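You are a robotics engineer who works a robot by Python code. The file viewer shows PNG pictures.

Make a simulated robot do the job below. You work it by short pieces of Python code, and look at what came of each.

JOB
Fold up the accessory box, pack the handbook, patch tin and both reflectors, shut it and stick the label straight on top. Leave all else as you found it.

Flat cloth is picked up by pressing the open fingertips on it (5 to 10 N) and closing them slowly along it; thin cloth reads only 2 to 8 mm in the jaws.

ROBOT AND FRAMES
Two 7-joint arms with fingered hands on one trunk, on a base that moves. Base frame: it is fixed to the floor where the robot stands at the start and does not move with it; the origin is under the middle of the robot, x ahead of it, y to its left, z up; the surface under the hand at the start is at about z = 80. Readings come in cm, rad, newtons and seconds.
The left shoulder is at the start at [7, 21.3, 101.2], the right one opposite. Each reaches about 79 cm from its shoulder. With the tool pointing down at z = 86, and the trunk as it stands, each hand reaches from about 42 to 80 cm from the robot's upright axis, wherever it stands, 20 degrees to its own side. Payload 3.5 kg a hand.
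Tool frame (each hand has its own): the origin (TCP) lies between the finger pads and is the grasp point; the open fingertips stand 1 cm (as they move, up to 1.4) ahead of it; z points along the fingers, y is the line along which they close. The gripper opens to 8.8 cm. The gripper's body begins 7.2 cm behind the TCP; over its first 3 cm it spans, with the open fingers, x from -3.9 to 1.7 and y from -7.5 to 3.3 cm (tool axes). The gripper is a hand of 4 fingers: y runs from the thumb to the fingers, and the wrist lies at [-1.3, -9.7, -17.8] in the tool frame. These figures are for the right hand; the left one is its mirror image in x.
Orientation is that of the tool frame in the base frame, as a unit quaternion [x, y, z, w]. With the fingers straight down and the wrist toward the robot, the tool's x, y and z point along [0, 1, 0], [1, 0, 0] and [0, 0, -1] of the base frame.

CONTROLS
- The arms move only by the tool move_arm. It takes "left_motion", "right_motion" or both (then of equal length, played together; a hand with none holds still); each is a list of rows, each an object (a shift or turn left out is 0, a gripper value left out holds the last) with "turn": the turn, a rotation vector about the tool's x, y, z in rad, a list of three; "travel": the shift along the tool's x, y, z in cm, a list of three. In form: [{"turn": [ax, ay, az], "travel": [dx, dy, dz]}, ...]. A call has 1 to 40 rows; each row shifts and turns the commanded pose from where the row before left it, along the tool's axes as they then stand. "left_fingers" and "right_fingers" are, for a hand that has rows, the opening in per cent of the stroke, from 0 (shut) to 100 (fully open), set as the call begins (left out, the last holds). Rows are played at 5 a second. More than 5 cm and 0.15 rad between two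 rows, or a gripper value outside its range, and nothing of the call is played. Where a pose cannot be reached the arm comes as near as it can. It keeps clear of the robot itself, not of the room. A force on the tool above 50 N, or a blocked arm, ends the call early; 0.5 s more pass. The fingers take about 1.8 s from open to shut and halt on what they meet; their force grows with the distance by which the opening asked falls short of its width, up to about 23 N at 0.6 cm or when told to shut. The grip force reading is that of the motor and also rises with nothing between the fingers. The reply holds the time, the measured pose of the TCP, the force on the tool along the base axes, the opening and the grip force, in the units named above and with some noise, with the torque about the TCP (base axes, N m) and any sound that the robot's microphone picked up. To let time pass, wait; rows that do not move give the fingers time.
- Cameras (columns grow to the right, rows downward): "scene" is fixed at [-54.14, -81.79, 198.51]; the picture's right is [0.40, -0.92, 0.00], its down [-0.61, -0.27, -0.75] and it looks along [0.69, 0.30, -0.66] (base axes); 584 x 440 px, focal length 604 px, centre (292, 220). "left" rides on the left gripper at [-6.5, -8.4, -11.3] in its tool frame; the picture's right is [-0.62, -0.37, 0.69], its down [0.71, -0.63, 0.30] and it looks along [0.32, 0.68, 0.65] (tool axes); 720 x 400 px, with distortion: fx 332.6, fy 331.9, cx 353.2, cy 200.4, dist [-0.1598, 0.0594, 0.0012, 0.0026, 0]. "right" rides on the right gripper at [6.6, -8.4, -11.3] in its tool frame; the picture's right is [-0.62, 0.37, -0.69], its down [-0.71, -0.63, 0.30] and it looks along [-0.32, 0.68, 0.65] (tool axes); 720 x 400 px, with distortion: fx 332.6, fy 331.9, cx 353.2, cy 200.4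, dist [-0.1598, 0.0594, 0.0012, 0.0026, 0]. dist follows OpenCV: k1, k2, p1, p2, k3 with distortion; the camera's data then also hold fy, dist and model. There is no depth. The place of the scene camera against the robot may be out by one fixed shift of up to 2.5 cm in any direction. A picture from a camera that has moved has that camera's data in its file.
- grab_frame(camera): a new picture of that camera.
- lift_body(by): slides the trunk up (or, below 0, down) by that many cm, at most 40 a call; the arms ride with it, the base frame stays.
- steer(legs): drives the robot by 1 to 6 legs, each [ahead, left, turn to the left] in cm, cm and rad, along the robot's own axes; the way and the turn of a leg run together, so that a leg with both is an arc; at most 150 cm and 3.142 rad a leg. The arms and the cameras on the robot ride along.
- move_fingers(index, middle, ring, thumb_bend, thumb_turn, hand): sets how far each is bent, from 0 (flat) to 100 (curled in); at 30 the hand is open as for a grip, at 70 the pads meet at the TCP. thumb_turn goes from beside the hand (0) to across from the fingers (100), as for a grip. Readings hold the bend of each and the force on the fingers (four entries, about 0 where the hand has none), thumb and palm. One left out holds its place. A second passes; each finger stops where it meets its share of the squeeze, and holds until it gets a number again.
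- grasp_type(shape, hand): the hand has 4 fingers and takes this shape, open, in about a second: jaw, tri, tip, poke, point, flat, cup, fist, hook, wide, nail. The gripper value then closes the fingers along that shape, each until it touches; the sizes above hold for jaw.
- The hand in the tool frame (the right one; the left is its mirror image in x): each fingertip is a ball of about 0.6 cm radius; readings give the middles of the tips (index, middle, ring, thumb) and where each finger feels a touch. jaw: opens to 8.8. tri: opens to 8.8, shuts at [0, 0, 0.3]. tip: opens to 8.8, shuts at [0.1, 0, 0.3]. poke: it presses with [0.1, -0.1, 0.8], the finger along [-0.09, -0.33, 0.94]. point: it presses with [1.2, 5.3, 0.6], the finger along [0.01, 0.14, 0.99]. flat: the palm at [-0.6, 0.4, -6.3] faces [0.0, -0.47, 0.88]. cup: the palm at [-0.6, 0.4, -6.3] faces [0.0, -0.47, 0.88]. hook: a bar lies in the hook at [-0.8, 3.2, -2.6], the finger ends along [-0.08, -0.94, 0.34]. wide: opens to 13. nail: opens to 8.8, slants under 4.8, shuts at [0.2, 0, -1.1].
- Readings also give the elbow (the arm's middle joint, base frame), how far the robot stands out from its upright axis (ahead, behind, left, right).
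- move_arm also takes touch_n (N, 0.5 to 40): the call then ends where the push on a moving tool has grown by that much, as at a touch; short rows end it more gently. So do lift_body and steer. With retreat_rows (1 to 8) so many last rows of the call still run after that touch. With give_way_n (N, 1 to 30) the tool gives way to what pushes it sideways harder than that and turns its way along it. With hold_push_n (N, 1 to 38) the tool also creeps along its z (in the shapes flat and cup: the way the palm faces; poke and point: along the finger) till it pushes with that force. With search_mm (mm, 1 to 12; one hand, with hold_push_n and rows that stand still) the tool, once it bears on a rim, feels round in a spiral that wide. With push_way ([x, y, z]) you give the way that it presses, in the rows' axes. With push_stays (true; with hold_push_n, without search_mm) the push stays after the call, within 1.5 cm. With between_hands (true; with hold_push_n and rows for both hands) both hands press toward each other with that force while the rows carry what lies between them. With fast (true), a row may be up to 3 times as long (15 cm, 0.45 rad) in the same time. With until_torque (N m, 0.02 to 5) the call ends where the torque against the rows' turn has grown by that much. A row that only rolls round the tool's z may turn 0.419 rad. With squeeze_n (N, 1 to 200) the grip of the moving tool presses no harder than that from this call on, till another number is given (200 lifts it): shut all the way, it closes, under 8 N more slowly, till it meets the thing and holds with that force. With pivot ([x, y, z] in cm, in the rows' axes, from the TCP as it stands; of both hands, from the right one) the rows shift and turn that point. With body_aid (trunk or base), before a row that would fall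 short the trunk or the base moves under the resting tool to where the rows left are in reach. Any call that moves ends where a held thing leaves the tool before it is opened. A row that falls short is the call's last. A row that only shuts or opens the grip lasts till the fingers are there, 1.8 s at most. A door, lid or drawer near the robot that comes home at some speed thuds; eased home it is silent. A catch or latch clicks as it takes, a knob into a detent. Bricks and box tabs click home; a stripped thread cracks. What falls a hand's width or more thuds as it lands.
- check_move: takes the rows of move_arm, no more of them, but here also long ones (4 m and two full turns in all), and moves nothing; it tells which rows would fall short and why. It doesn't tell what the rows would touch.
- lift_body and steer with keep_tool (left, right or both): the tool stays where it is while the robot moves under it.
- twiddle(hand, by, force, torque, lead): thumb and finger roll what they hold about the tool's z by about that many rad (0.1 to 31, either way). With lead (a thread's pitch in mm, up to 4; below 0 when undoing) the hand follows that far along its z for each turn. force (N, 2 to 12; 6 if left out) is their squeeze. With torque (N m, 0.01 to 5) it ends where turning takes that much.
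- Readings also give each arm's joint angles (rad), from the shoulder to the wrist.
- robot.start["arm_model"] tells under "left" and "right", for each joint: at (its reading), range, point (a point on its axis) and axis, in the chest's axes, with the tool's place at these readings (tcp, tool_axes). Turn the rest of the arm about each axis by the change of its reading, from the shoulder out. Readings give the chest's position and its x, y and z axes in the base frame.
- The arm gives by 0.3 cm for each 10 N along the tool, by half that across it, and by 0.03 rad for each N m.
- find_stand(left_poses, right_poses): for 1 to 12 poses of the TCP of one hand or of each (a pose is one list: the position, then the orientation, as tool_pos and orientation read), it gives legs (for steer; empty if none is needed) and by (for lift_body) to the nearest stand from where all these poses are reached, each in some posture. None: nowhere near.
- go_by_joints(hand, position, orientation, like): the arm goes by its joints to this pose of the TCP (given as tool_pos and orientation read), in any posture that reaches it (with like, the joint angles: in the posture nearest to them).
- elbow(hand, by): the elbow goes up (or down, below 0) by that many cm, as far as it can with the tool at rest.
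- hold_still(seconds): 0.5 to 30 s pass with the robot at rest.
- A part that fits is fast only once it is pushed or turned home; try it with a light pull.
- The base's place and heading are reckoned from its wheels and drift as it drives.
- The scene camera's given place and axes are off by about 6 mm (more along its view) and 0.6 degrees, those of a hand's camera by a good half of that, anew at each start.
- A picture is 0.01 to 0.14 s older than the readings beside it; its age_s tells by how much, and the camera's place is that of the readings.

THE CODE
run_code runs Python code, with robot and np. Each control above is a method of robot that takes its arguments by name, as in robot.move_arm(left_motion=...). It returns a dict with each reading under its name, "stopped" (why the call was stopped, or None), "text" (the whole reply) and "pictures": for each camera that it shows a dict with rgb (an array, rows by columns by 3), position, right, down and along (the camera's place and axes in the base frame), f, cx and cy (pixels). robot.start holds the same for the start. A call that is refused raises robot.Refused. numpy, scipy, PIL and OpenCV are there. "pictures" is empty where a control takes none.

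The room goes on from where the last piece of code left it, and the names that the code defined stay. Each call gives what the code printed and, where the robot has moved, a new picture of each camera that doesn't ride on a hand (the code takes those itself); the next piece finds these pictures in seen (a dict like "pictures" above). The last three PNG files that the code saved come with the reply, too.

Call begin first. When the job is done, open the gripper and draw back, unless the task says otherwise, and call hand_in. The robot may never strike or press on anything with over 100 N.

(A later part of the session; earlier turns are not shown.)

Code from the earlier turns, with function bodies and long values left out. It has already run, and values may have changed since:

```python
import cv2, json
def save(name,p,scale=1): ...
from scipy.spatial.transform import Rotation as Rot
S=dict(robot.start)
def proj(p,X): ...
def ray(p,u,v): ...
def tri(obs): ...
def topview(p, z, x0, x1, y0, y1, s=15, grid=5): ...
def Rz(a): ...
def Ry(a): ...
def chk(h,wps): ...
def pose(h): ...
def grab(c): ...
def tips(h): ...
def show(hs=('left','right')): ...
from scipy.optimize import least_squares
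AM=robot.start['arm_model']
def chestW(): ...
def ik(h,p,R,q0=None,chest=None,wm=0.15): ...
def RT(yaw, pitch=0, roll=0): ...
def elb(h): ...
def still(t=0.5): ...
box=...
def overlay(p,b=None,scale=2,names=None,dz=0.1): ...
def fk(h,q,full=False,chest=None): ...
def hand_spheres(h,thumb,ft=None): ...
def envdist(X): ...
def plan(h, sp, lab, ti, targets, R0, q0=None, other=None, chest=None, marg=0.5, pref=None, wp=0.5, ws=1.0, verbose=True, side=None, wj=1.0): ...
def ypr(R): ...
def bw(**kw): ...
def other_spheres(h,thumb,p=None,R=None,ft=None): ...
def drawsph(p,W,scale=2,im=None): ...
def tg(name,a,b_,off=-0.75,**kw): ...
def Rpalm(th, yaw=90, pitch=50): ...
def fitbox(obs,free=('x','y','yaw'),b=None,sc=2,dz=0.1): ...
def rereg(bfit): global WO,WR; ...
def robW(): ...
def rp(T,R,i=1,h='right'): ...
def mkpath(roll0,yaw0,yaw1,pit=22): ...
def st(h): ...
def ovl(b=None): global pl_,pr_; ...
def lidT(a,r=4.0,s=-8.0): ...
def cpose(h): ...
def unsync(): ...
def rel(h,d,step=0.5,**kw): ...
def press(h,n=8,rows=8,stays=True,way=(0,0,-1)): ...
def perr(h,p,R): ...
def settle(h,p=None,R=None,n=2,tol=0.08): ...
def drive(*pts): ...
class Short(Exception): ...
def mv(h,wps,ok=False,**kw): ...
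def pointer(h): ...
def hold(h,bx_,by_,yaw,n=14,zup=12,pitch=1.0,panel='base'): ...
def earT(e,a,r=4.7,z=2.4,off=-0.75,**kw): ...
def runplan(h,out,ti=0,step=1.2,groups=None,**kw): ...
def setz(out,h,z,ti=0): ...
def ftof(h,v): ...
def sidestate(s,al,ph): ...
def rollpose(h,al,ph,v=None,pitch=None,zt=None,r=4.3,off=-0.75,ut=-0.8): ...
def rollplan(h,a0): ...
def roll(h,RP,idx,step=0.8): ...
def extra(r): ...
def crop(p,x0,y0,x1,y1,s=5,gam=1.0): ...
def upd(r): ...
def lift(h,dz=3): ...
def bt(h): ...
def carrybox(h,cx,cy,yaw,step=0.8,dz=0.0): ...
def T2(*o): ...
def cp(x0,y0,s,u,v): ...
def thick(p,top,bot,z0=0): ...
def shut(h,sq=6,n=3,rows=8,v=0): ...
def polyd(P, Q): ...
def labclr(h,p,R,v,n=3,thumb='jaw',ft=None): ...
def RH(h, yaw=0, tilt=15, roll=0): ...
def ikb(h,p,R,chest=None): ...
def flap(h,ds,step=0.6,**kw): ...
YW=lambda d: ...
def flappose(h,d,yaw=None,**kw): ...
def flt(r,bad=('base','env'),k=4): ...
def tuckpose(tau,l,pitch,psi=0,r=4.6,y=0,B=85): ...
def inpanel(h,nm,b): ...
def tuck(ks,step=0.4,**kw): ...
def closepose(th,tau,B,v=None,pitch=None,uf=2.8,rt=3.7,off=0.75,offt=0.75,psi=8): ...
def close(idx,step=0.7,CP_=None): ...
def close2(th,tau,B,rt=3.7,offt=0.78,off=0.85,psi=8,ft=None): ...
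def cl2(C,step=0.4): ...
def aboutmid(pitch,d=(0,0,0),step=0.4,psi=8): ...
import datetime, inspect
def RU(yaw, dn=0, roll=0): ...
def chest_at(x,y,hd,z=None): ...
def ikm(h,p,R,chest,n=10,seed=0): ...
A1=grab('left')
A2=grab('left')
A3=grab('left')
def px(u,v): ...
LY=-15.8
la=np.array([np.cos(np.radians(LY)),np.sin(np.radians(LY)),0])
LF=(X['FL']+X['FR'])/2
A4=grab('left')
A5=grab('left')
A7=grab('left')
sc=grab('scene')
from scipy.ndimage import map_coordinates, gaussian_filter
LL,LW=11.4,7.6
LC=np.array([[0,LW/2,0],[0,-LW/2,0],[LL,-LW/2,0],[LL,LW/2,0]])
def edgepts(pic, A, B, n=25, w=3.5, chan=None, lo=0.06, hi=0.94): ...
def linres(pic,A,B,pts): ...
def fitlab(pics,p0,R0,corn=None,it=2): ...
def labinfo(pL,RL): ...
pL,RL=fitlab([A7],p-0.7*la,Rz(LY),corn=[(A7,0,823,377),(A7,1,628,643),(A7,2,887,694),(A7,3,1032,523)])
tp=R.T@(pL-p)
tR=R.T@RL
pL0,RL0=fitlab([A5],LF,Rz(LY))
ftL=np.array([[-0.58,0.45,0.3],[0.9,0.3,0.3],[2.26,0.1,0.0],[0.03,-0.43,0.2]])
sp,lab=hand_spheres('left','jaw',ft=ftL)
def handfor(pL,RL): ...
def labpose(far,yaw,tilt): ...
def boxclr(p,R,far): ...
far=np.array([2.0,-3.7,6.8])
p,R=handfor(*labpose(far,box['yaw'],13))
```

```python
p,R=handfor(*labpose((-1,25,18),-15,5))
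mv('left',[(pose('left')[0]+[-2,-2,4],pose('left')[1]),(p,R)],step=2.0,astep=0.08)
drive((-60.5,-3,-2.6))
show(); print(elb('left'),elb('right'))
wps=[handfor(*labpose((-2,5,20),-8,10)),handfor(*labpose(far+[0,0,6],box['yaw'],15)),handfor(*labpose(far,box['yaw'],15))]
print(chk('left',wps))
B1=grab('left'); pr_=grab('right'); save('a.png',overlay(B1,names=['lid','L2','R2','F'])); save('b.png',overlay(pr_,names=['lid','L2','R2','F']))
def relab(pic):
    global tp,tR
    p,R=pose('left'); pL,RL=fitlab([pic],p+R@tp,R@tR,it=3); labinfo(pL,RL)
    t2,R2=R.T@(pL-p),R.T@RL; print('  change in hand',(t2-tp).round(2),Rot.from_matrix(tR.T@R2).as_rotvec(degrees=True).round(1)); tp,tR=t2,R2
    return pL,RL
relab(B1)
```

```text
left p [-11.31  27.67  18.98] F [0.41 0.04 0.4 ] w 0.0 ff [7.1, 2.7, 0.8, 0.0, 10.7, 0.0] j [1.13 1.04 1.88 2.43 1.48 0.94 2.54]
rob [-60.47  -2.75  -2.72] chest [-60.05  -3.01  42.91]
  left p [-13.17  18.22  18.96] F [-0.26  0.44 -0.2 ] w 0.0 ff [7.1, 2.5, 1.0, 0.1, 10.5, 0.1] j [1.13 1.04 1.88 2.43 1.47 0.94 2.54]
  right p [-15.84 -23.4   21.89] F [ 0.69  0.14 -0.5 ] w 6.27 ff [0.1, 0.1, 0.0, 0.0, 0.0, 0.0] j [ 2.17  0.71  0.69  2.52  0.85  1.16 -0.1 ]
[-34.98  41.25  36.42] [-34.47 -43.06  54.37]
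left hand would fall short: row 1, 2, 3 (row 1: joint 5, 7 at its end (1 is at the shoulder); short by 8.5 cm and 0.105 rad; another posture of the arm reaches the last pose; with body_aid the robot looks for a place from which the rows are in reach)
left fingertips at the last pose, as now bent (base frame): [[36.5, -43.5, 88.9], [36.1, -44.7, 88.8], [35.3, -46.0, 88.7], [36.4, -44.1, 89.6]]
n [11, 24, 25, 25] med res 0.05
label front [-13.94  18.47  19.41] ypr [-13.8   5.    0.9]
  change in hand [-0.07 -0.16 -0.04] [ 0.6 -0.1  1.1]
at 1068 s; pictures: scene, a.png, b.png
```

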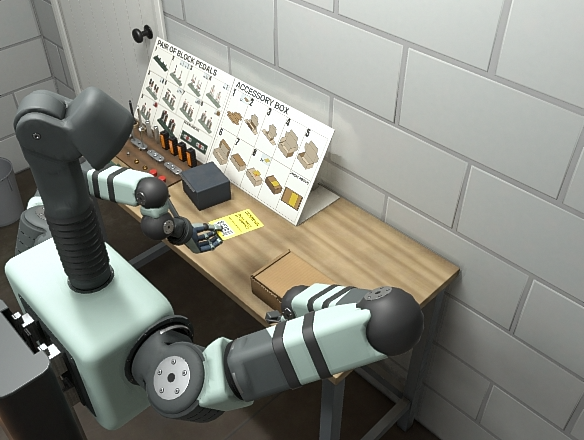

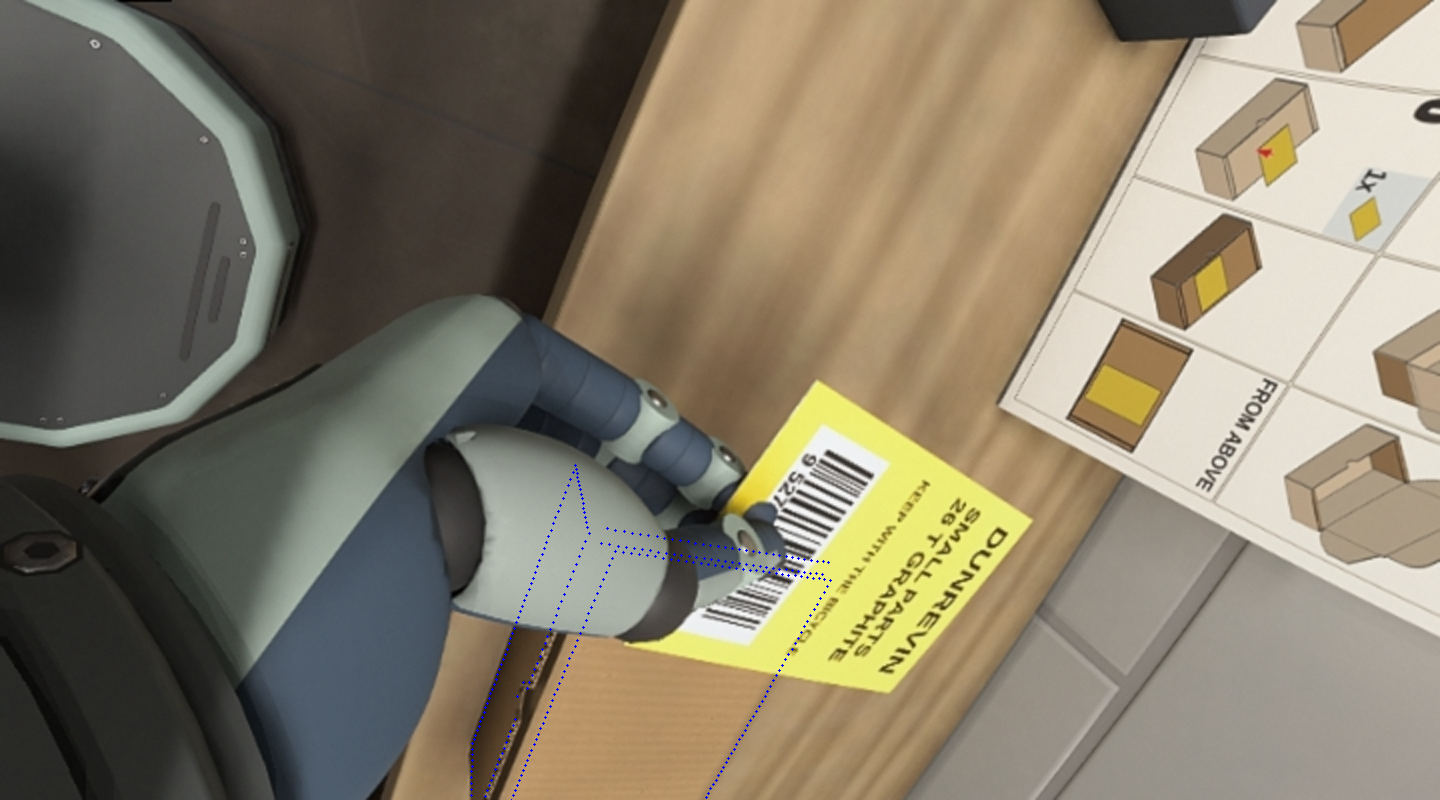

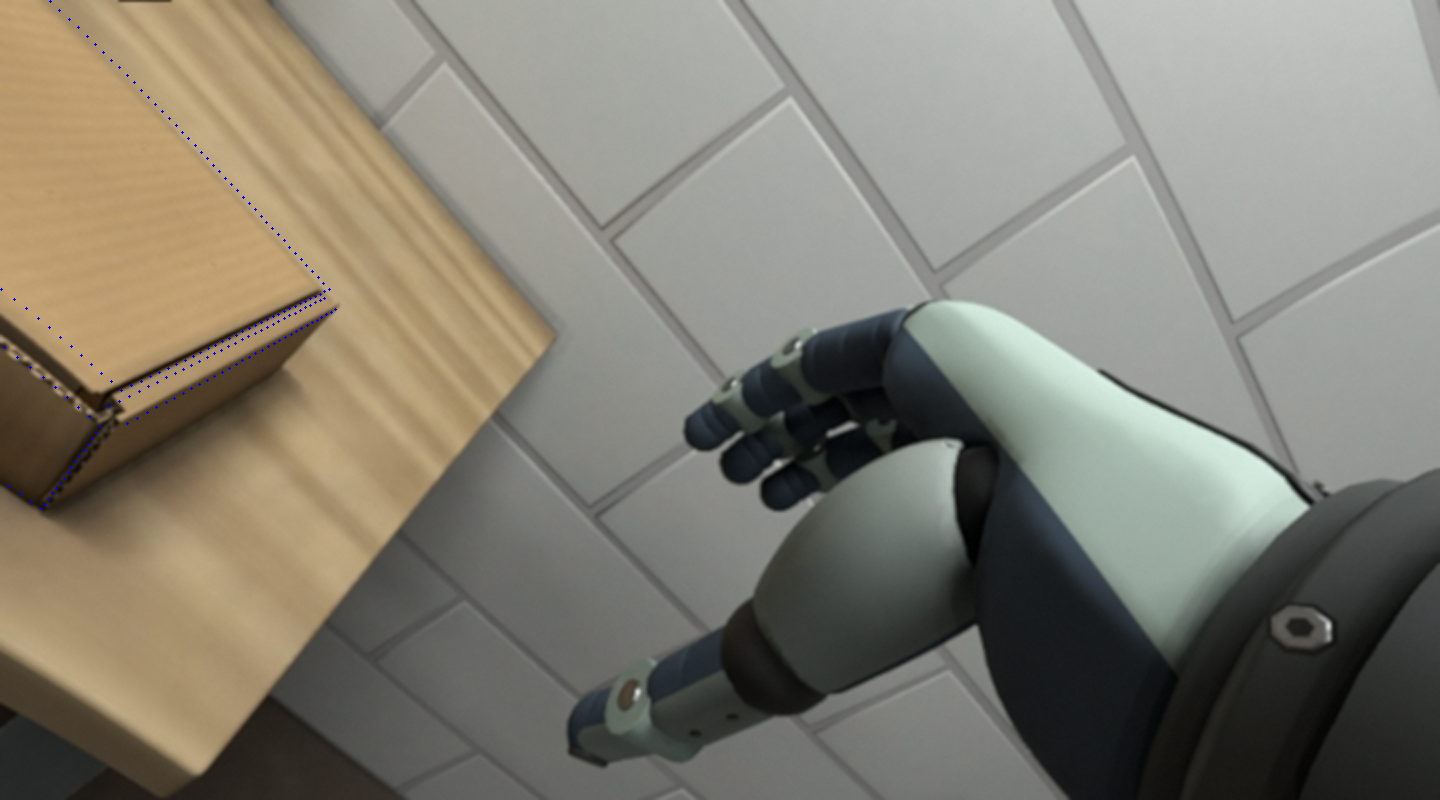

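```python
p,R=handfor(*labpose((4,17,17),-8,8)); print(chk('left',[(p,R)]))
r=upd(robot.elbow(hand='left',by=-10)); unsync(); print(r['text'][:200]); show(['left']); print(elb('left'))
wps=[handfor(*labpose((2,8,16),-5,10)),handfor(*labpose(far+[0,0,6],box['yaw'],15)),handfor(*labpose(far,box['yaw'],15))]
print(chk('left',wps))
```

```text
every row is in reach
left fingertips at the last pose, as now bent (base frame): [[45.6, -23.7, 97.7], [45.0, -24.8, 97.5], [44.1, -26.0, 97.5], [45.4, -24.2, 98.4]]
time_s: 1068.3
left_tool_pos: [38.76, -21.96, 98.93]
left_orientation: [-0.304, 0.705, -0.522, 0.37]
left_contact_force: [-0.1, 1.4, 0.4]
left_ft_torque: [-0.02, 0.0, 0.0]
left_width: 0.0
left_finger_
  left p [-13.15  18.26  18.93] F [-0.56  1.29  0.4 ] w 0.0 ff [7.0, 2.5, 0.9, 0.0, 10.4, 0.0] j [1.13 1.04 1.88 2.43 1.47 0.95 2.54]
[-35.02  41.42  36.56]
left hand would fall short: row 1, 2, 3 (row 1: joint 5, 7 at its end (1 is at the shoulder); short by 3.4 cm and 0.07 rad; another posture of the arm reaches the last pose; with body_aid the robot looks for a place from which the rows are in reach)
left fingertips at the last pose, as now bent (base frame): [[36.4, -43.6, 88.8], [36.0, -44.7, 88.7], [35.2, -46.1, 88.7], [36.4, -44.2, 89.5]]
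at 1068 s; pictures: scene
```

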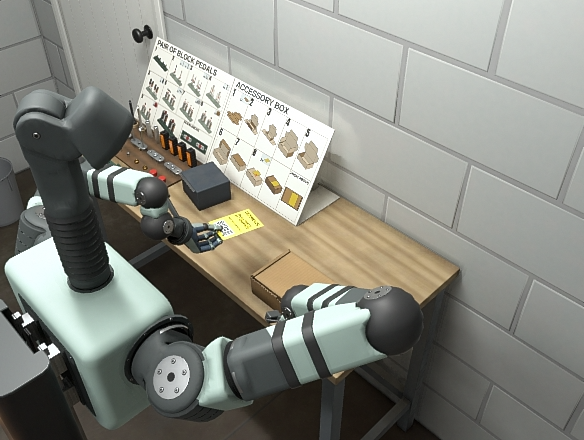

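```python
print(r['text'][-500:]); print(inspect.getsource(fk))
def nullcurve(h,p,R,q0,j=2,vals=np.arange(0.4,2.6,0.2)):
    ch=chestW(); rg=np.array(AM[h]['range']); q0=np.array(q0,float)
    out={}
    for seq in (vals[vals>=q0[j]],vals[vals<q0[j]][::-1]):
        q=q0.copy()
        for v in seq:
            def f(q):
                a,B=fk(h,q,chest=ch); return np.r_[a-p,20*Rot.from_matrix(R.T@B).as_rotvec(),20*(q[j]-v)]
            s=least_squares(f,q,max_nfev=60); q=s.x; out[v]=(q.copy(),np.linalg.norm(s.fun))
    for v in sorted(out): print('  ',out[v][0].round(2),round(out[v][1],2),'margin',np.minimum(out[v][0]-rg[:,0],rg[:,1]-out[v][0]).min().round(2))
q0=S['left_joint angles']
print('now'); nullcurve('left',*pose('left'),q0)
print('out'); nullcurve('left',*handfor(*labpose((4,17,17),-8,8)),q0)
print('final'); nullcurve('left',*handfor(*labpose(far,box['yaw'],15)),[0.69,0.22,1.76,1.73,-0.61,1.72,0.65])
```

```text
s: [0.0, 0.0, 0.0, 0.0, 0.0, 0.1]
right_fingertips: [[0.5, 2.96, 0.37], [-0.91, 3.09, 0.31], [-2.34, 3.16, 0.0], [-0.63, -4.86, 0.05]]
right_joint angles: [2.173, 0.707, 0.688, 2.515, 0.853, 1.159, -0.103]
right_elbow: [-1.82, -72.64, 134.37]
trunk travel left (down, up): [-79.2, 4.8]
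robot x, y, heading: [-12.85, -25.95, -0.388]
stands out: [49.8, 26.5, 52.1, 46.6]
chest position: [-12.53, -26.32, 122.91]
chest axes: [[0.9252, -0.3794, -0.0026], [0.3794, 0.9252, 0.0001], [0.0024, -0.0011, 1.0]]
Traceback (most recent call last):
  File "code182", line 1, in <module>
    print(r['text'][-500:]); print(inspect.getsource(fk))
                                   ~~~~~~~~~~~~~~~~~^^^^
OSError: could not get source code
at 1068 s; pictures: none, as the robot has not moved
```

```python
print([l for l in r['text'].split('\n') if 'elbow' in l or 'stop' in l], r['stopped'])
def nullcurve(h,p,R,q0,j=2,vals=np.arange(0.4,2.6,0.2)):
    ch=chestW(); rg=np.array(AM[h]['range']); q0=np.array(q0,float)
    out={}
    for seq in (vals[vals>=q0[j]],vals[vals<q0[j]][::-1]):
        q=q0.copy()
        for v in seq:
            def f(q):
                a,B=fk(h,q,chest=ch); return np.r_[a-p,20*Rot.from_matrix(R.T@B).as_rotvec(),20*(q[j]-v)]
            s=least_squares(f,q,max_nfev=60); q=s.x; out[v]=(q.copy(),np.linalg.norm(s.fun))
    for v in sorted(out): print('  ',out[v][0].round(2),round(out[v][1],2),'margin',np.minimum(out[v][0]-rg[:,0],rg[:,1]-out[v][0]).min().round(2))
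q0=S['left_joint angles']
print('now'); nullcurve('left',*pose('left'),q0)
print('out'); nullcurve('left',*handfor(*labpose((4,17,17),-8,8)),q0)
print('final'); nullcurve('left',*handfor(*labpose(far,box['yaw'],15)),[0.69,0.22,1.76,1.73,-0.61,1.72,0.65])
```

```text
['left_elbow: [25.88, 7.17, 116.56]', 'right_elbow: [-1.82, -72.64, 134.37]'] None
now
   [2.22 0.63 0.4  2.43 0.57 0.89 2.64] 0.0 margin 0.08
   [2.11 0.79 0.6  2.43 0.76 0.9  2.61] 0.0 margin 0.08
   [1.97 0.91 0.8  2.43 0.91 0.91 2.59] 0.0 margin 0.08
   [1.83 0.98 1.   2.43 1.04 0.92 2.57] 0.0 margin 0.09
   [1.67 1.02 1.2  2.43 1.14 0.92 2.55] 0.0 margin 0.09
   [1.51 1.05 1.4  2.42 1.24 0.93 2.54] 0.0 margin 0.09
   [1.35 1.06 1.6  2.42 1.33 0.94 2.53] 0.0 margin 0.09
   [1.19 1.05 1.8  2.42 1.42 0.94 2.52] 0.0 margin 0.05
   [1.03 1.02 2.   2.42 1.52 0.95 2.51] 0.0 margin -0.05
   [0.88 0.98 2.2  2.41 1.63 0.96 2.5 ] 0.0 margin -0.16
   [0.73 0.9  2.4  2.41 1.76 0.97 2.5 ] 0.0 margin -0.3
out
   [2.2  0.45 0.4  2.16 0.55 0.63 2.79] 0.0 margin 0.21
   [2.1  0.62 0.6  2.15 0.72 0.66 2.7 ] 0.0 margin 0.3
   [1.98 0.74 0.8  2.14 0.87 0.7  2.63] 0.0 margin 0.37
   [1.84 0.83 1.   2.13 0.99 0.73 2.58] 0.0 margin 0.38
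   [1.7  0.88 1.2  2.13 1.09 0.76 2.53] 0.0 margin 0.38
   [1.55 0.91 1.4  2.12 1.18 0.79 2.49] 0.0 margin 0.28
   [1.39 0.93 1.6  2.11 1.27 0.82 2.45] 0.0 margin 0.19
   [1.24 0.92 1.8  2.1  1.36 0.86 2.42] 0.0 margin 0.11
   [1.09 0.89 2.   2.09 1.45 0.89 2.38] 0.0 margin 0.01
   [0.95 0.85 2.2  2.08 1.56 0.94 2.35] 0.0 margin -0.09
   [0.82 0.77 2.4  2.07 1.68 0.99 2.32] 0.0 margin -0.22
final
   [ 1.39 -0.34  0.4   1.05 -2.45  2.89  0.03] 0.0 margin -0.99
   [ 1.33 -0.25  0.6   1.1  -2.35  2.72 -0.08] 0.0 margin -0.88
   [ 1.26 -0.17  0.8   1.15 -2.25  2.54 -0.18] 0.0 margin -0.78
   [ 1.17 -0.11  1.    1.2  -2.15  2.36 -0.26] 0.0 margin -0.68
   [ 1.07 -0.06  1.2   1.25 -2.04  2.17 -0.32] 0.0 margin -0.57
   [ 0.95 -0.02  1.4   1.32 -1.89  1.99 -0.34] 0.0 margin -0.43
   [ 0.82  0.03  1.6   1.43 -1.59  1.81 -0.21] 0.0 margin -0.13
   [ 0.69  0.13  1.8   1.6  -0.93  1.7   0.27] 0.0 margin 0.3
   [ 0.6   0.16  2.    1.67 -0.31  1.68  0.71] 0.0 margin 0.33
   [0.55 0.13 2.2  1.68 0.3  1.68 1.12] 0.0 margin 0.33
   [0.54 0.03 2.4  1.6  0.97 1.71 1.59] 0.0 margin 0.17
at 1068 s; pictures: none, as the robot has not moved
```

```python
pf,Rf=handfor(*labpose(far,box['yaw'],15))
for st_ in ((-62,-14,-2.6),(-62,-20,-2.6),(-66,-20,-2.6),(-62,-26,-2.6),(-66,-26,-2.6),(-62,-26,10),(-64,-22,15),(-62,-30,20)):
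    ch=chest_at(*st_)
    q,e,m=ik('left',pf,Rf,q0=[1.2,.9,1.5,2.1,0.5,0.9,2],chest=ch); print(st_,'L',q.round(2),round(e,2),round(m,2))
    for yw,pt_ in ((45,15),(60,25)):
        q,e,m=ikb('right',far+[-1.5,0,1],RT(yw,pt_),chest=ch); print('     R',yw,pt_,q.round(2),round(e,2),round(m,2))
```

```text
(-62, -14, -2.6) L [1.57 0.32 1.09 1.77 1.19 0.68 2.96] 0.0 0.04
     R 45 15 [ 1.33 -0.05  1.25  0.85  0.28  0.08 -1.49] 0.0 0.36
     R 60 25 [ 1.28 -0.02  1.13  0.73 -0.03 -0.27 -1.58] 0.0 0.38
(-62, -20, -2.6) L [1.55 0.55 1.11 1.87 1.11 0.74 2.77] 0.0 0.23
     R 45 15 [ 1.3  -0.33  1.16  0.48  0.28 -0.05 -1.41] 0.01 0.08
     R 60 25 [ 1.19 -0.33  1.1   0.27 -0.   -0.42 -1.55] 0.04 0.07
(-66, -20, -2.6) L [1.47 0.56 1.25 1.7  1.07 0.71 2.56] 0.0 0.39
     R 45 15 [ 1.29 -0.4   0.86  0.3   0.13 -0.19 -1.15] 2.3 0.0
     R 60 25 [ 1.19 -0.35  1.12  0.2   0.   -0.4  -1.57] 2.9 0.05
(-62, -26, -2.6) L [1.49 0.8  1.19 1.92 1.   0.77 2.5 ] 0.0 0.46
     R 45 15 [ 1.15 -0.4   1.68  0.41  0.32  0.17 -1.95] 2.61 0.0
     R 60 25 [ 1.18 -0.4   1.2   0.31  0.05 -0.26 -1.64] 2.42 0.0
(-66, -26, -2.6) L [1.45 0.77 1.27 1.75 0.96 0.7  2.36] 0.0 0.5
     R 45 15 [ 1.19 -0.4   1.5   0.36  0.25  0.07 -1.78] 5.23 0.0
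     R 60 25 [ 1.19 -0.4   1.19  0.27  0.03 -0.25 -1.63] 5.24 0.0
(-62, -26, 10) L [1.44 0.5  1.28 1.71 0.99 0.71 2.36] 0.0 0.47
     R 45 15 [ 1.31 -0.09  1.31  0.72  0.33  0.19 -1.42] 0.0 0.31
     R 60 25 [ 1.27 -0.02  1.17  0.7  -0.   -0.1  -1.52] 0.0 0.38
(-64, -22, 15) L [1.37 0.25 1.4  1.47 1.04 0.7  2.27] 0.0 0.43
     R 45 15 [ 1.4   0.17  1.16  0.98  0.25  0.21 -1.28] 0.0 0.57
     R 60 25 [ 1.36  0.21  1.    0.92 -0.13 -0.05 -1.39] 0.0 0.62
(-62, -30, 20) L [1.4  0.38 1.34 1.53 0.9  0.63 2.1 ] 0.0 0.56
     R 45 15 [ 1.35  0.07  1.25  0.88  0.32  0.29 -1.28] 0.0 0.47
     R 60 25 [ 1.33  0.15  1.09  0.88 -0.06  0.05 -1.4 ] 0.0 0.55
at 1068 s; pictures: none, as the robot has not moved
```

```python
drive((-60.5,-24,15))
show()
wps=[handfor(*labpose((-3,8,17),3,10)),handfor(*labpose(far+[0,0,6],box['yaw'],15)),handfor(*labpose(far,box['yaw'],15))]
print(chk('left',wps))
B2=grab('left'); pr_=grab('right'); save('a.png',overlay(B2,names=['lid','L2','R2','F'])); save('b.png',overlay(pr_,names=['lid','L2','R2','F']))
relab(B2)
```

```text
rob [-60.92 -24.57  14.69] chest [-59.95 -24.35  42.88]
  left p [-21.63   9.74  18.93] F [ 0.29 -0.53 -0.2 ] w 0.0 ff [7.0, 2.5, 0.9, 0.1, 10.6, 0.0] j [1.13 1.04 1.88 2.43 1.47 0.94 2.54]
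  right p [-11.8  -30.89  21.91] F [0.5  0.39 0.1 ] w 6.27 ff [0.0, 0.0, 0.0, 0.1, 0.1, 0.1] j [ 2.17  0.71  0.69  2.52  0.85  1.16 -0.1 ]
every row is in reach
left fingertips at the last pose, as now bent (base frame): [[36.4, -43.6, 88.8], [35.9, -44.7, 88.6], [35.1, -46.0, 88.6], [36.3, -44.2, 89.5]]
n [11, 24, 25, 25] med res 0.08
label front [-22.38   9.71  19.27] ypr [3.3 4.9 0.8]
  change in hand [0.06 0.09 0.08] [-0.1 -0.2 -0.1]
at 1071 s; pictures: scene, a.png, b.png
```

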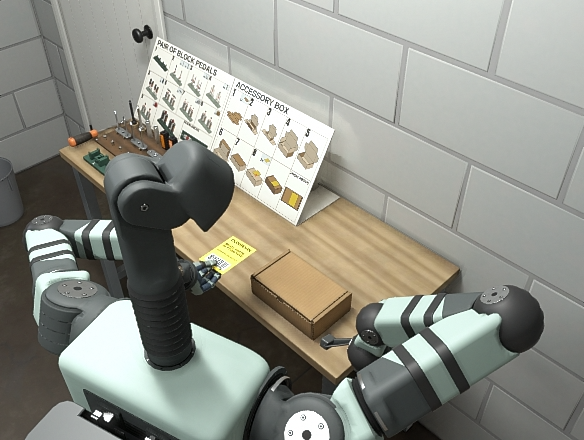

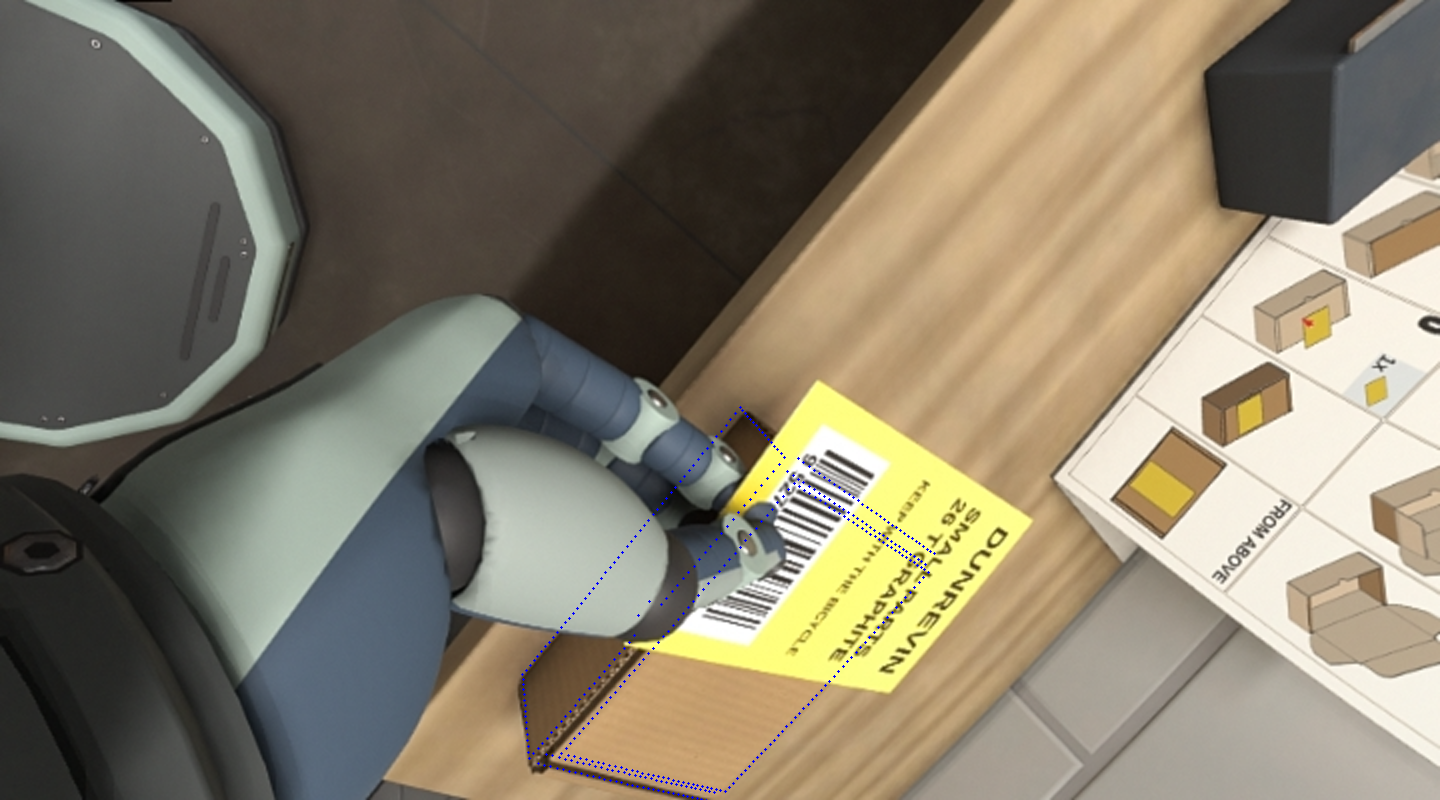

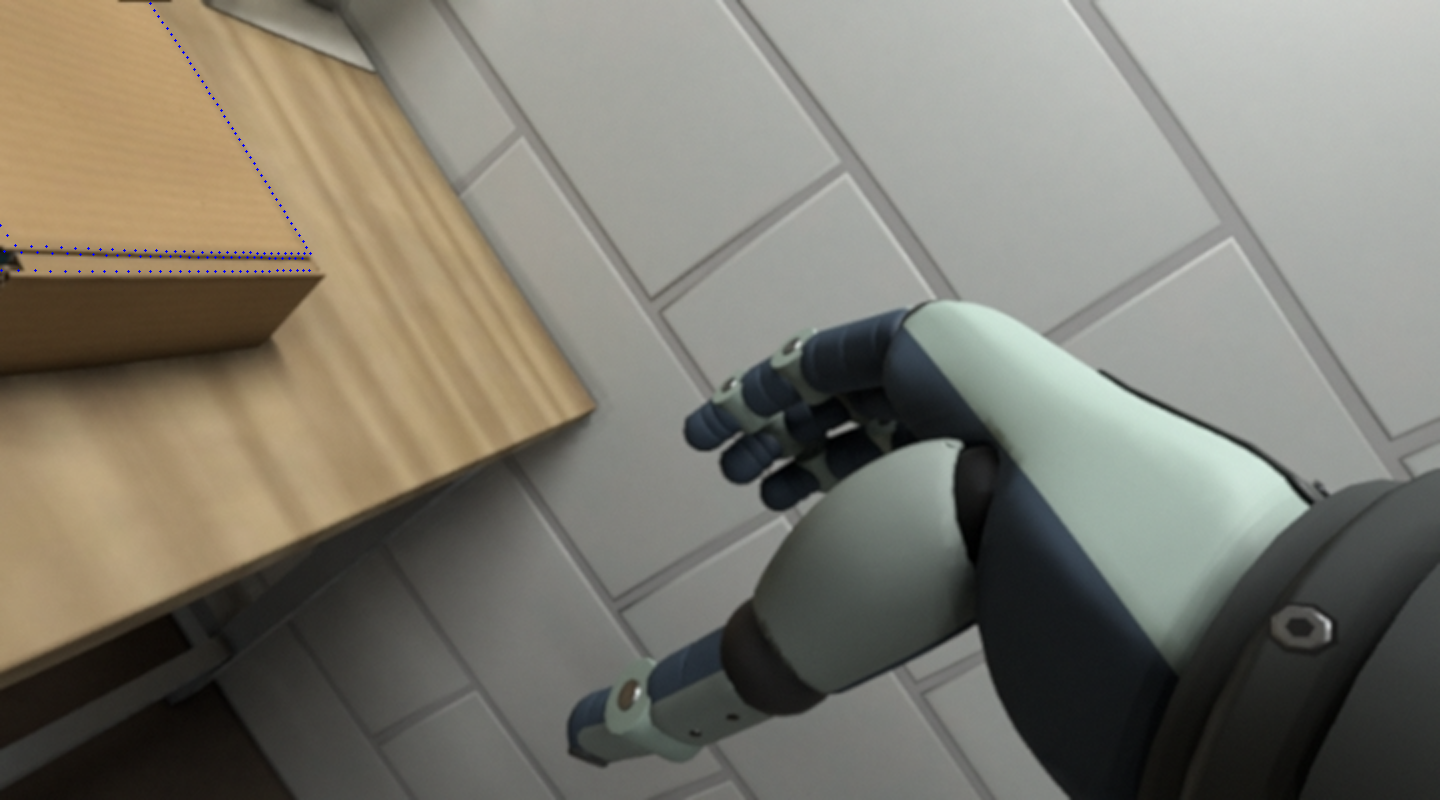

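```python
V=[]
for fr,t in (((-4,0,18),8),((-3,-10,16),12),((1.5,-7,12.5),15)):
    mv('left',[handfor(*labpose(fr,box['yaw'],t))],step=2.0,astep=0.08); still(0.7); V.append(grab('left'))
for n,v in zip('abc',V): save(n+'.png',v,2)
relab(V[-1])
```

```text
left p [-14.46   0.42  19.15] F [-0.24 -0.51 -0.2 ] w 0.0 ff [7.0, 2.4, 0.9, 0.1, 10.4, 0.0] j [1.63 0.6  1.35 2.19 1.34 0.77 2.77]
['left hand out of reach, approached as far as the arm can: row 6 (row 6: joint 5, 7 at its end (1 is at the shoulder); short by 0.9 cm and 0.0 rad)']
  left p [-13.45  -8.71  17.97] F [-0.2  -0.92 -0.2 ] w 0.0 ff [6.5, 2.1, 1.4, 0.1, 10.1, 0.0] j [1.65 0.22 1.33 2.02 1.46 0.66 3.02]
Traceback (most recent call last):
  File "code186", line 3, in <module>
    mv('left',[handfor(*labpose(fr,box['yaw'],t))],step=2.0,astep=0.08); still(0.7); V.append(grab('left'))
    ~~^^^^^^^^^^^^^^^^^^^^^^^^^^^^^^^^^^^^^^^^^^^^^^^^^^^^^^^^^^^^^^^^^
  File "code51", line 6, in mv
    if not ok and 'touch_n' not in kw and (r['stopped'] or 'short' in r['text']): raise Short(str(r['stopped']))
                                                                                  ^^^^^^^^^^^^^^^^^^^^^^^^^^^^^^
Short: None
at 1076 s; pictures: scene
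```

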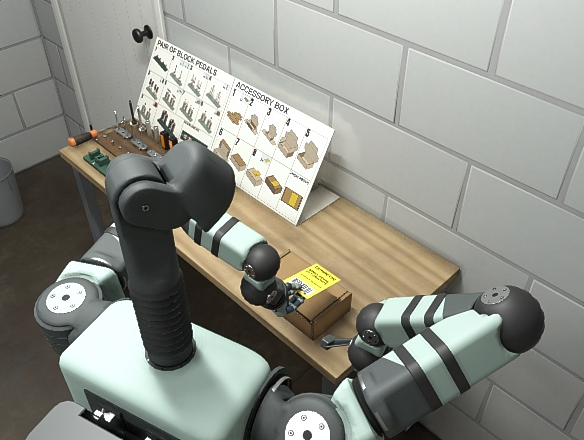

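```python
still(0.7); V.append(grab('left'))
mv('left',[handfor(*labpose((1.5,-6,12.5),box['yaw'],15))],step=2.0,astep=0.08); still(0.7); V.append(grab('left'))
for n,v in zip('abc',V): save(n+'.png',v,2)
relab(V[-1])
```

```text
left p [-8.8  -5.6  14.92] F [ 0.15  0.48 -0.9 ] w 0.0 ff [6.2, 2.2, 1.3, 0.0, 9.8, 0.0] j [1.65 0.28 1.24 1.8  1.19 0.58 2.69]
n [11, 25, 25, 25] med res 0.05
label front [-9.52 -5.49 15.64] ypr [-2.  14.8 -0.3]
  change in hand [-0.14 -0.18 -0.12] [-0.2 -0.1 -0.1]
at 1079 s; pictures: scene, a.png, b.png, c.png
```

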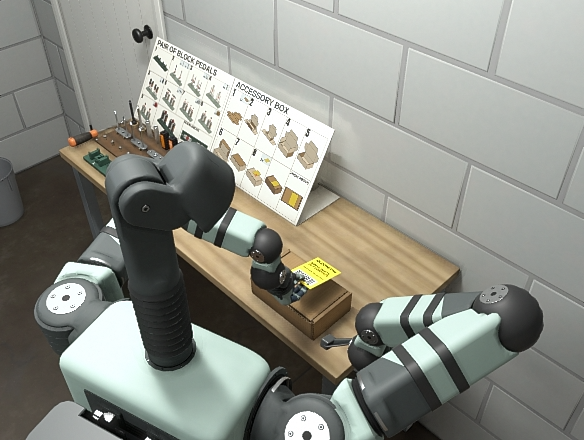

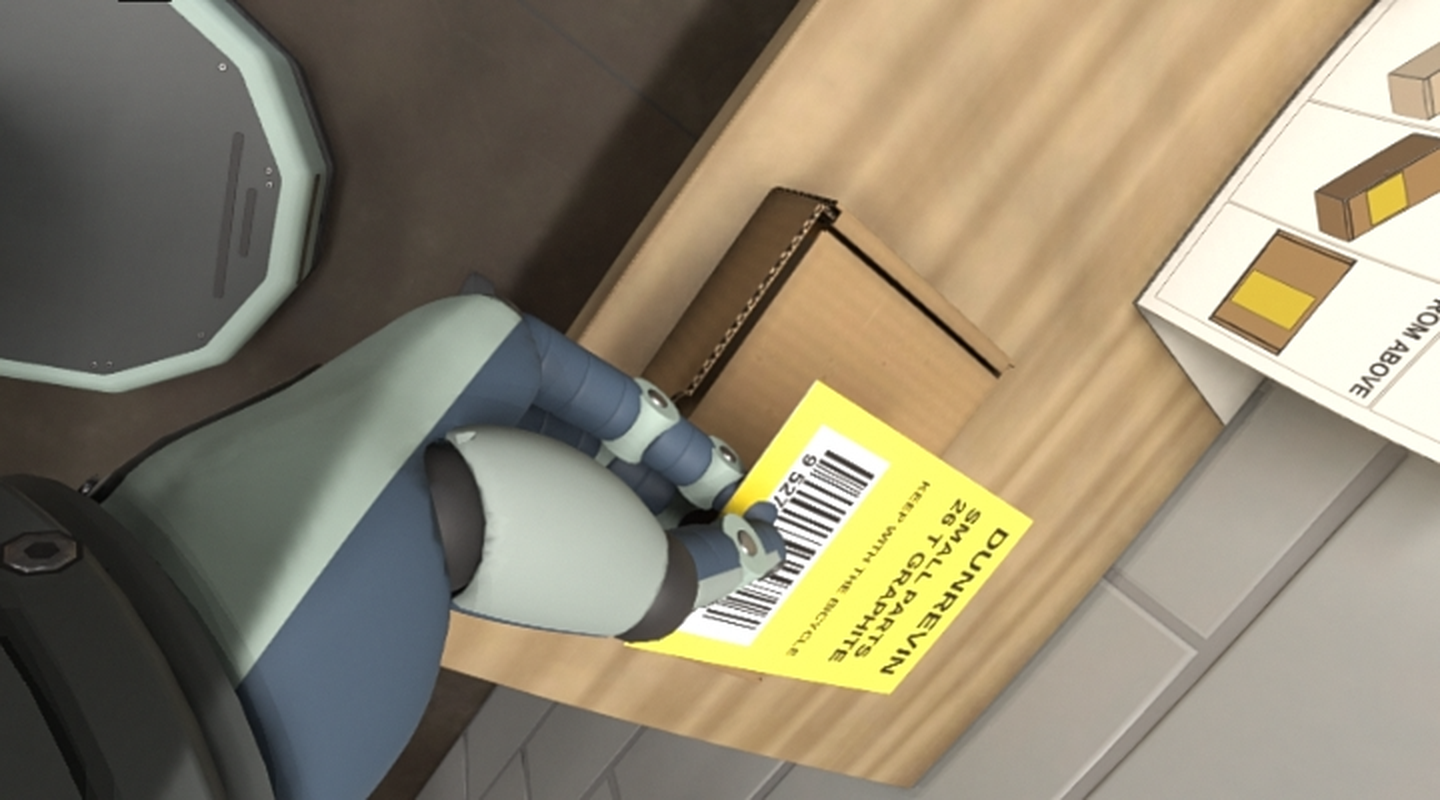

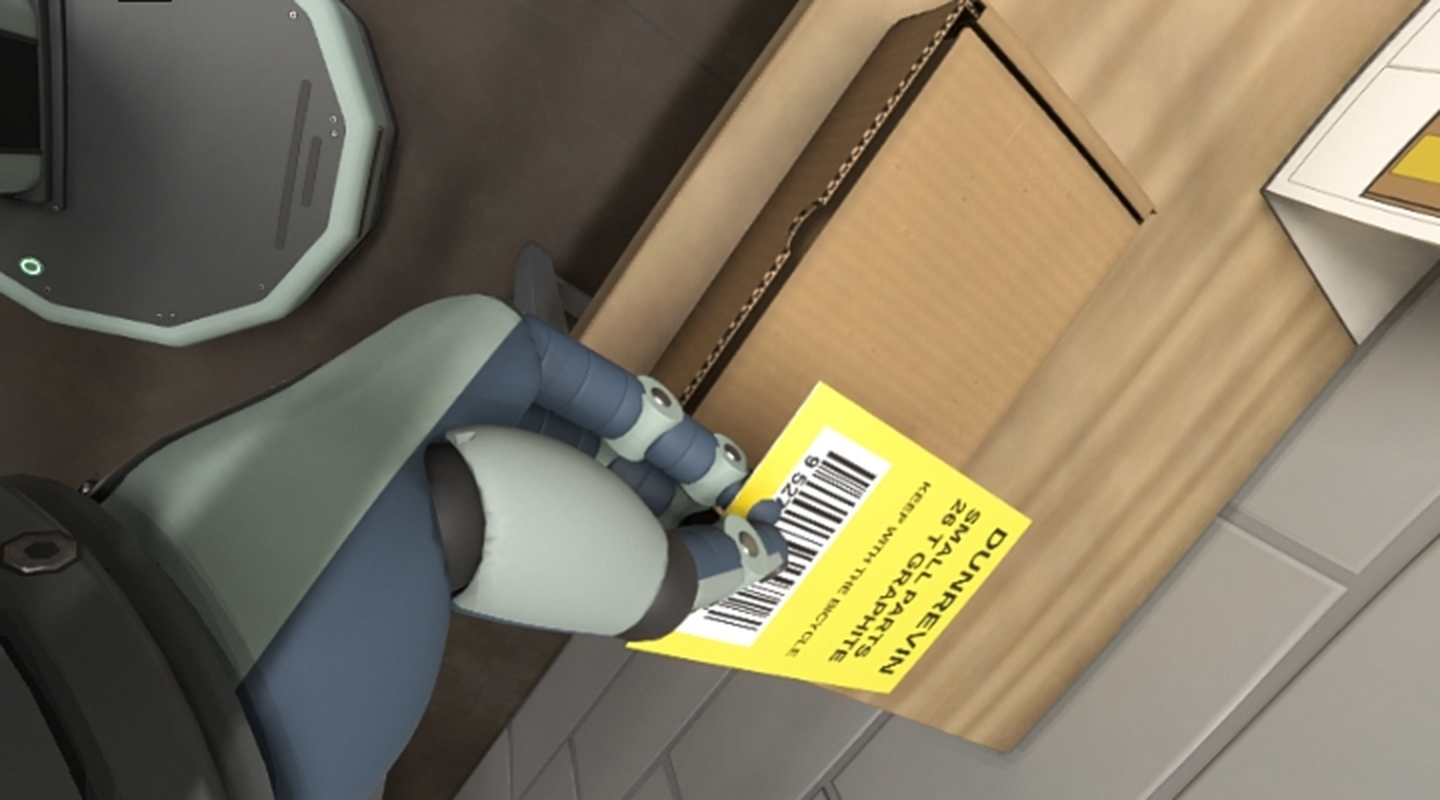

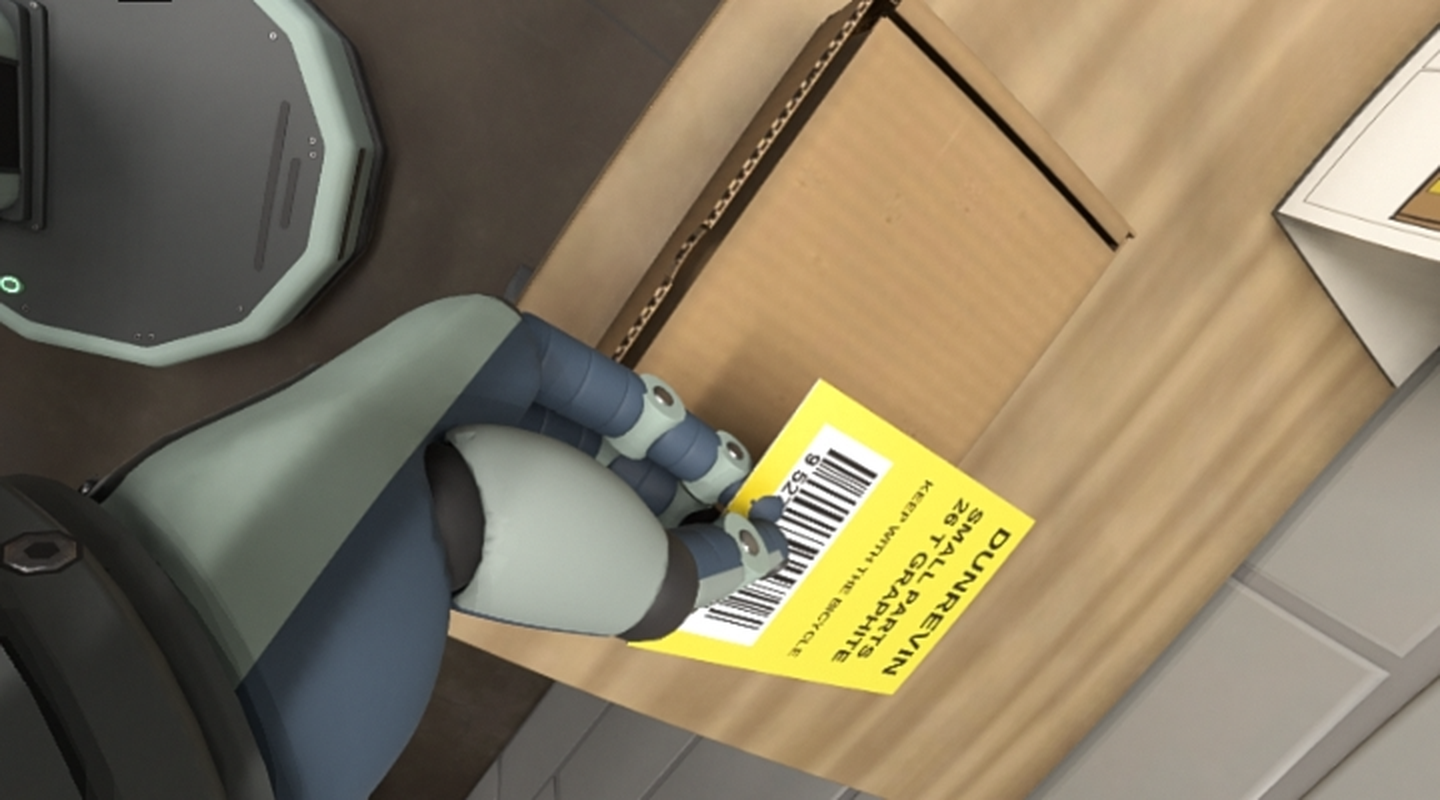

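```python
O={'fl':[(824,229),(965,26),(882,16)],'bl':[(999,378),(1141,223),(1114,251)],'s1':[(762,357),(904,168),(803,184)],'wall_bl':[(1012,366),(1155,212),(1133,236)]}
Y={}
for k,v in O.items():
    Y[k],e=tri([(p,*px(*uv)) for p,uv in zip(V,v)]); print(k,Y[k].round(2),np.round(e,1))
d=Y['bl']-Y['fl']; print(np.linalg.norm(d),np.degrees(np.arctan2(d[1],d[0])),d)
def lum(pic): return pic['rgb'].astype(float).mean(2)
def fitlid(pics,x0,R0,back=(),free6=True,D=13.3):
    # origin: lid's front-left corner; x to the back, y to the left
    def G(x):
        R=R0@Rot.from_rotvec(x[3:6]).as_matrix(); return x[:3],R
    def segs(x):
        o,R=G(x); return [(o+R@[0,-0.5,0],o+R@[0,-12,0]),(o+R@[0.5,0,0],o+R@[12.5,0,0])]
    x=np.r_[x0,0,0,0,D]
    for it in range(2):
        E=[]
        for pc in pics:
            for i,(A,B) in enumerate(segs(x)):
                e=edgepts(pc,A,B,w=2.2,chan=lum(pc))
                if len(e):
                    rgb=pc['rgb'][e[:,1].round().astype(int),e[:,0].round().astype(int)].astype(float)
                    e=e[(rgb[:,0]>rgb[:,2]+12)&(rgb[:,0]<200)]
                E.append((pc,i,e))
        def f(x):
            sg=segs(x); o,R=G(x)
            r=[linres(pc,*sg[i],e) for pc,i,e in E if len(e)]
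            r+=[3*linres(pc,o+R@[x[6],0,0],o+R@[x[6],-10,0],[px(u,v)]) for pc,u,v in back]
            return np.concatenate(r+[x[3:5]*(3 if free6 else 300),[0.01*(x[6]-D)]])
        s=least_squares(f,x,loss='soft_l1',f_scale=0.3); x=s.x
    o,R=G(x); print([len(e) for _,_,e in E],np.median(np.abs(s.fun)).round(2),'lid corner',o.round(2),'ypr',Rot.from_matrix(R).as_euler('ZYX',degrees=True).round(1),'D',x[6].round(2))
    return o,R,x[6]
BK=[(V[0],999,378),(V[0],941,450),(V[1],1141,223),(V[1],1050,350),(V[1],965,472),(V[2],1114,251),(V[2],1030,366),(V[2],955,466)]
o,Rlid,D=fitlid(V,Y['fl'],Rz(box['yaw']),back=BK)
o,Rlid,D=fitlid(V,Y['fl'],Rz(box['yaw']),back=BK,free6=False)
save('a.png',topview(V[2],o[2],-14,6,-8,12,s=45,grid=2)); save('b.png',topview(V[1],o[2],-14,6,-8,12,s=45,grid=2))
```

```text
fl [-10.07   8.55   6.98] [0.8 1.2 1.1]
bl [2.69 8.   7.29] [0.4 0.3 0.5]
s1 [-9.22  2.78  7.2 ] [0.6 1.6 1.5]
wall_bl [3.04 8.89 7.26] [0.1 0.8 1. ]
12.767225794560035 -2.4519973217723434 [12.75 -0.55  0.3 ]
[19, 25, 25, 25, 25, 25] 0.17 lid corner [-10.12   8.6    7.11] ypr [-3.  -0.9 -1.3] D 12.76
[19, 25, 25, 25, 25, 25] 0.14 lid corner [-10.16   8.57   7.2 ] ypr [-2.7  0.  -0.5] D 12.95
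at 1079 s; pictures: a.png, b.png
```

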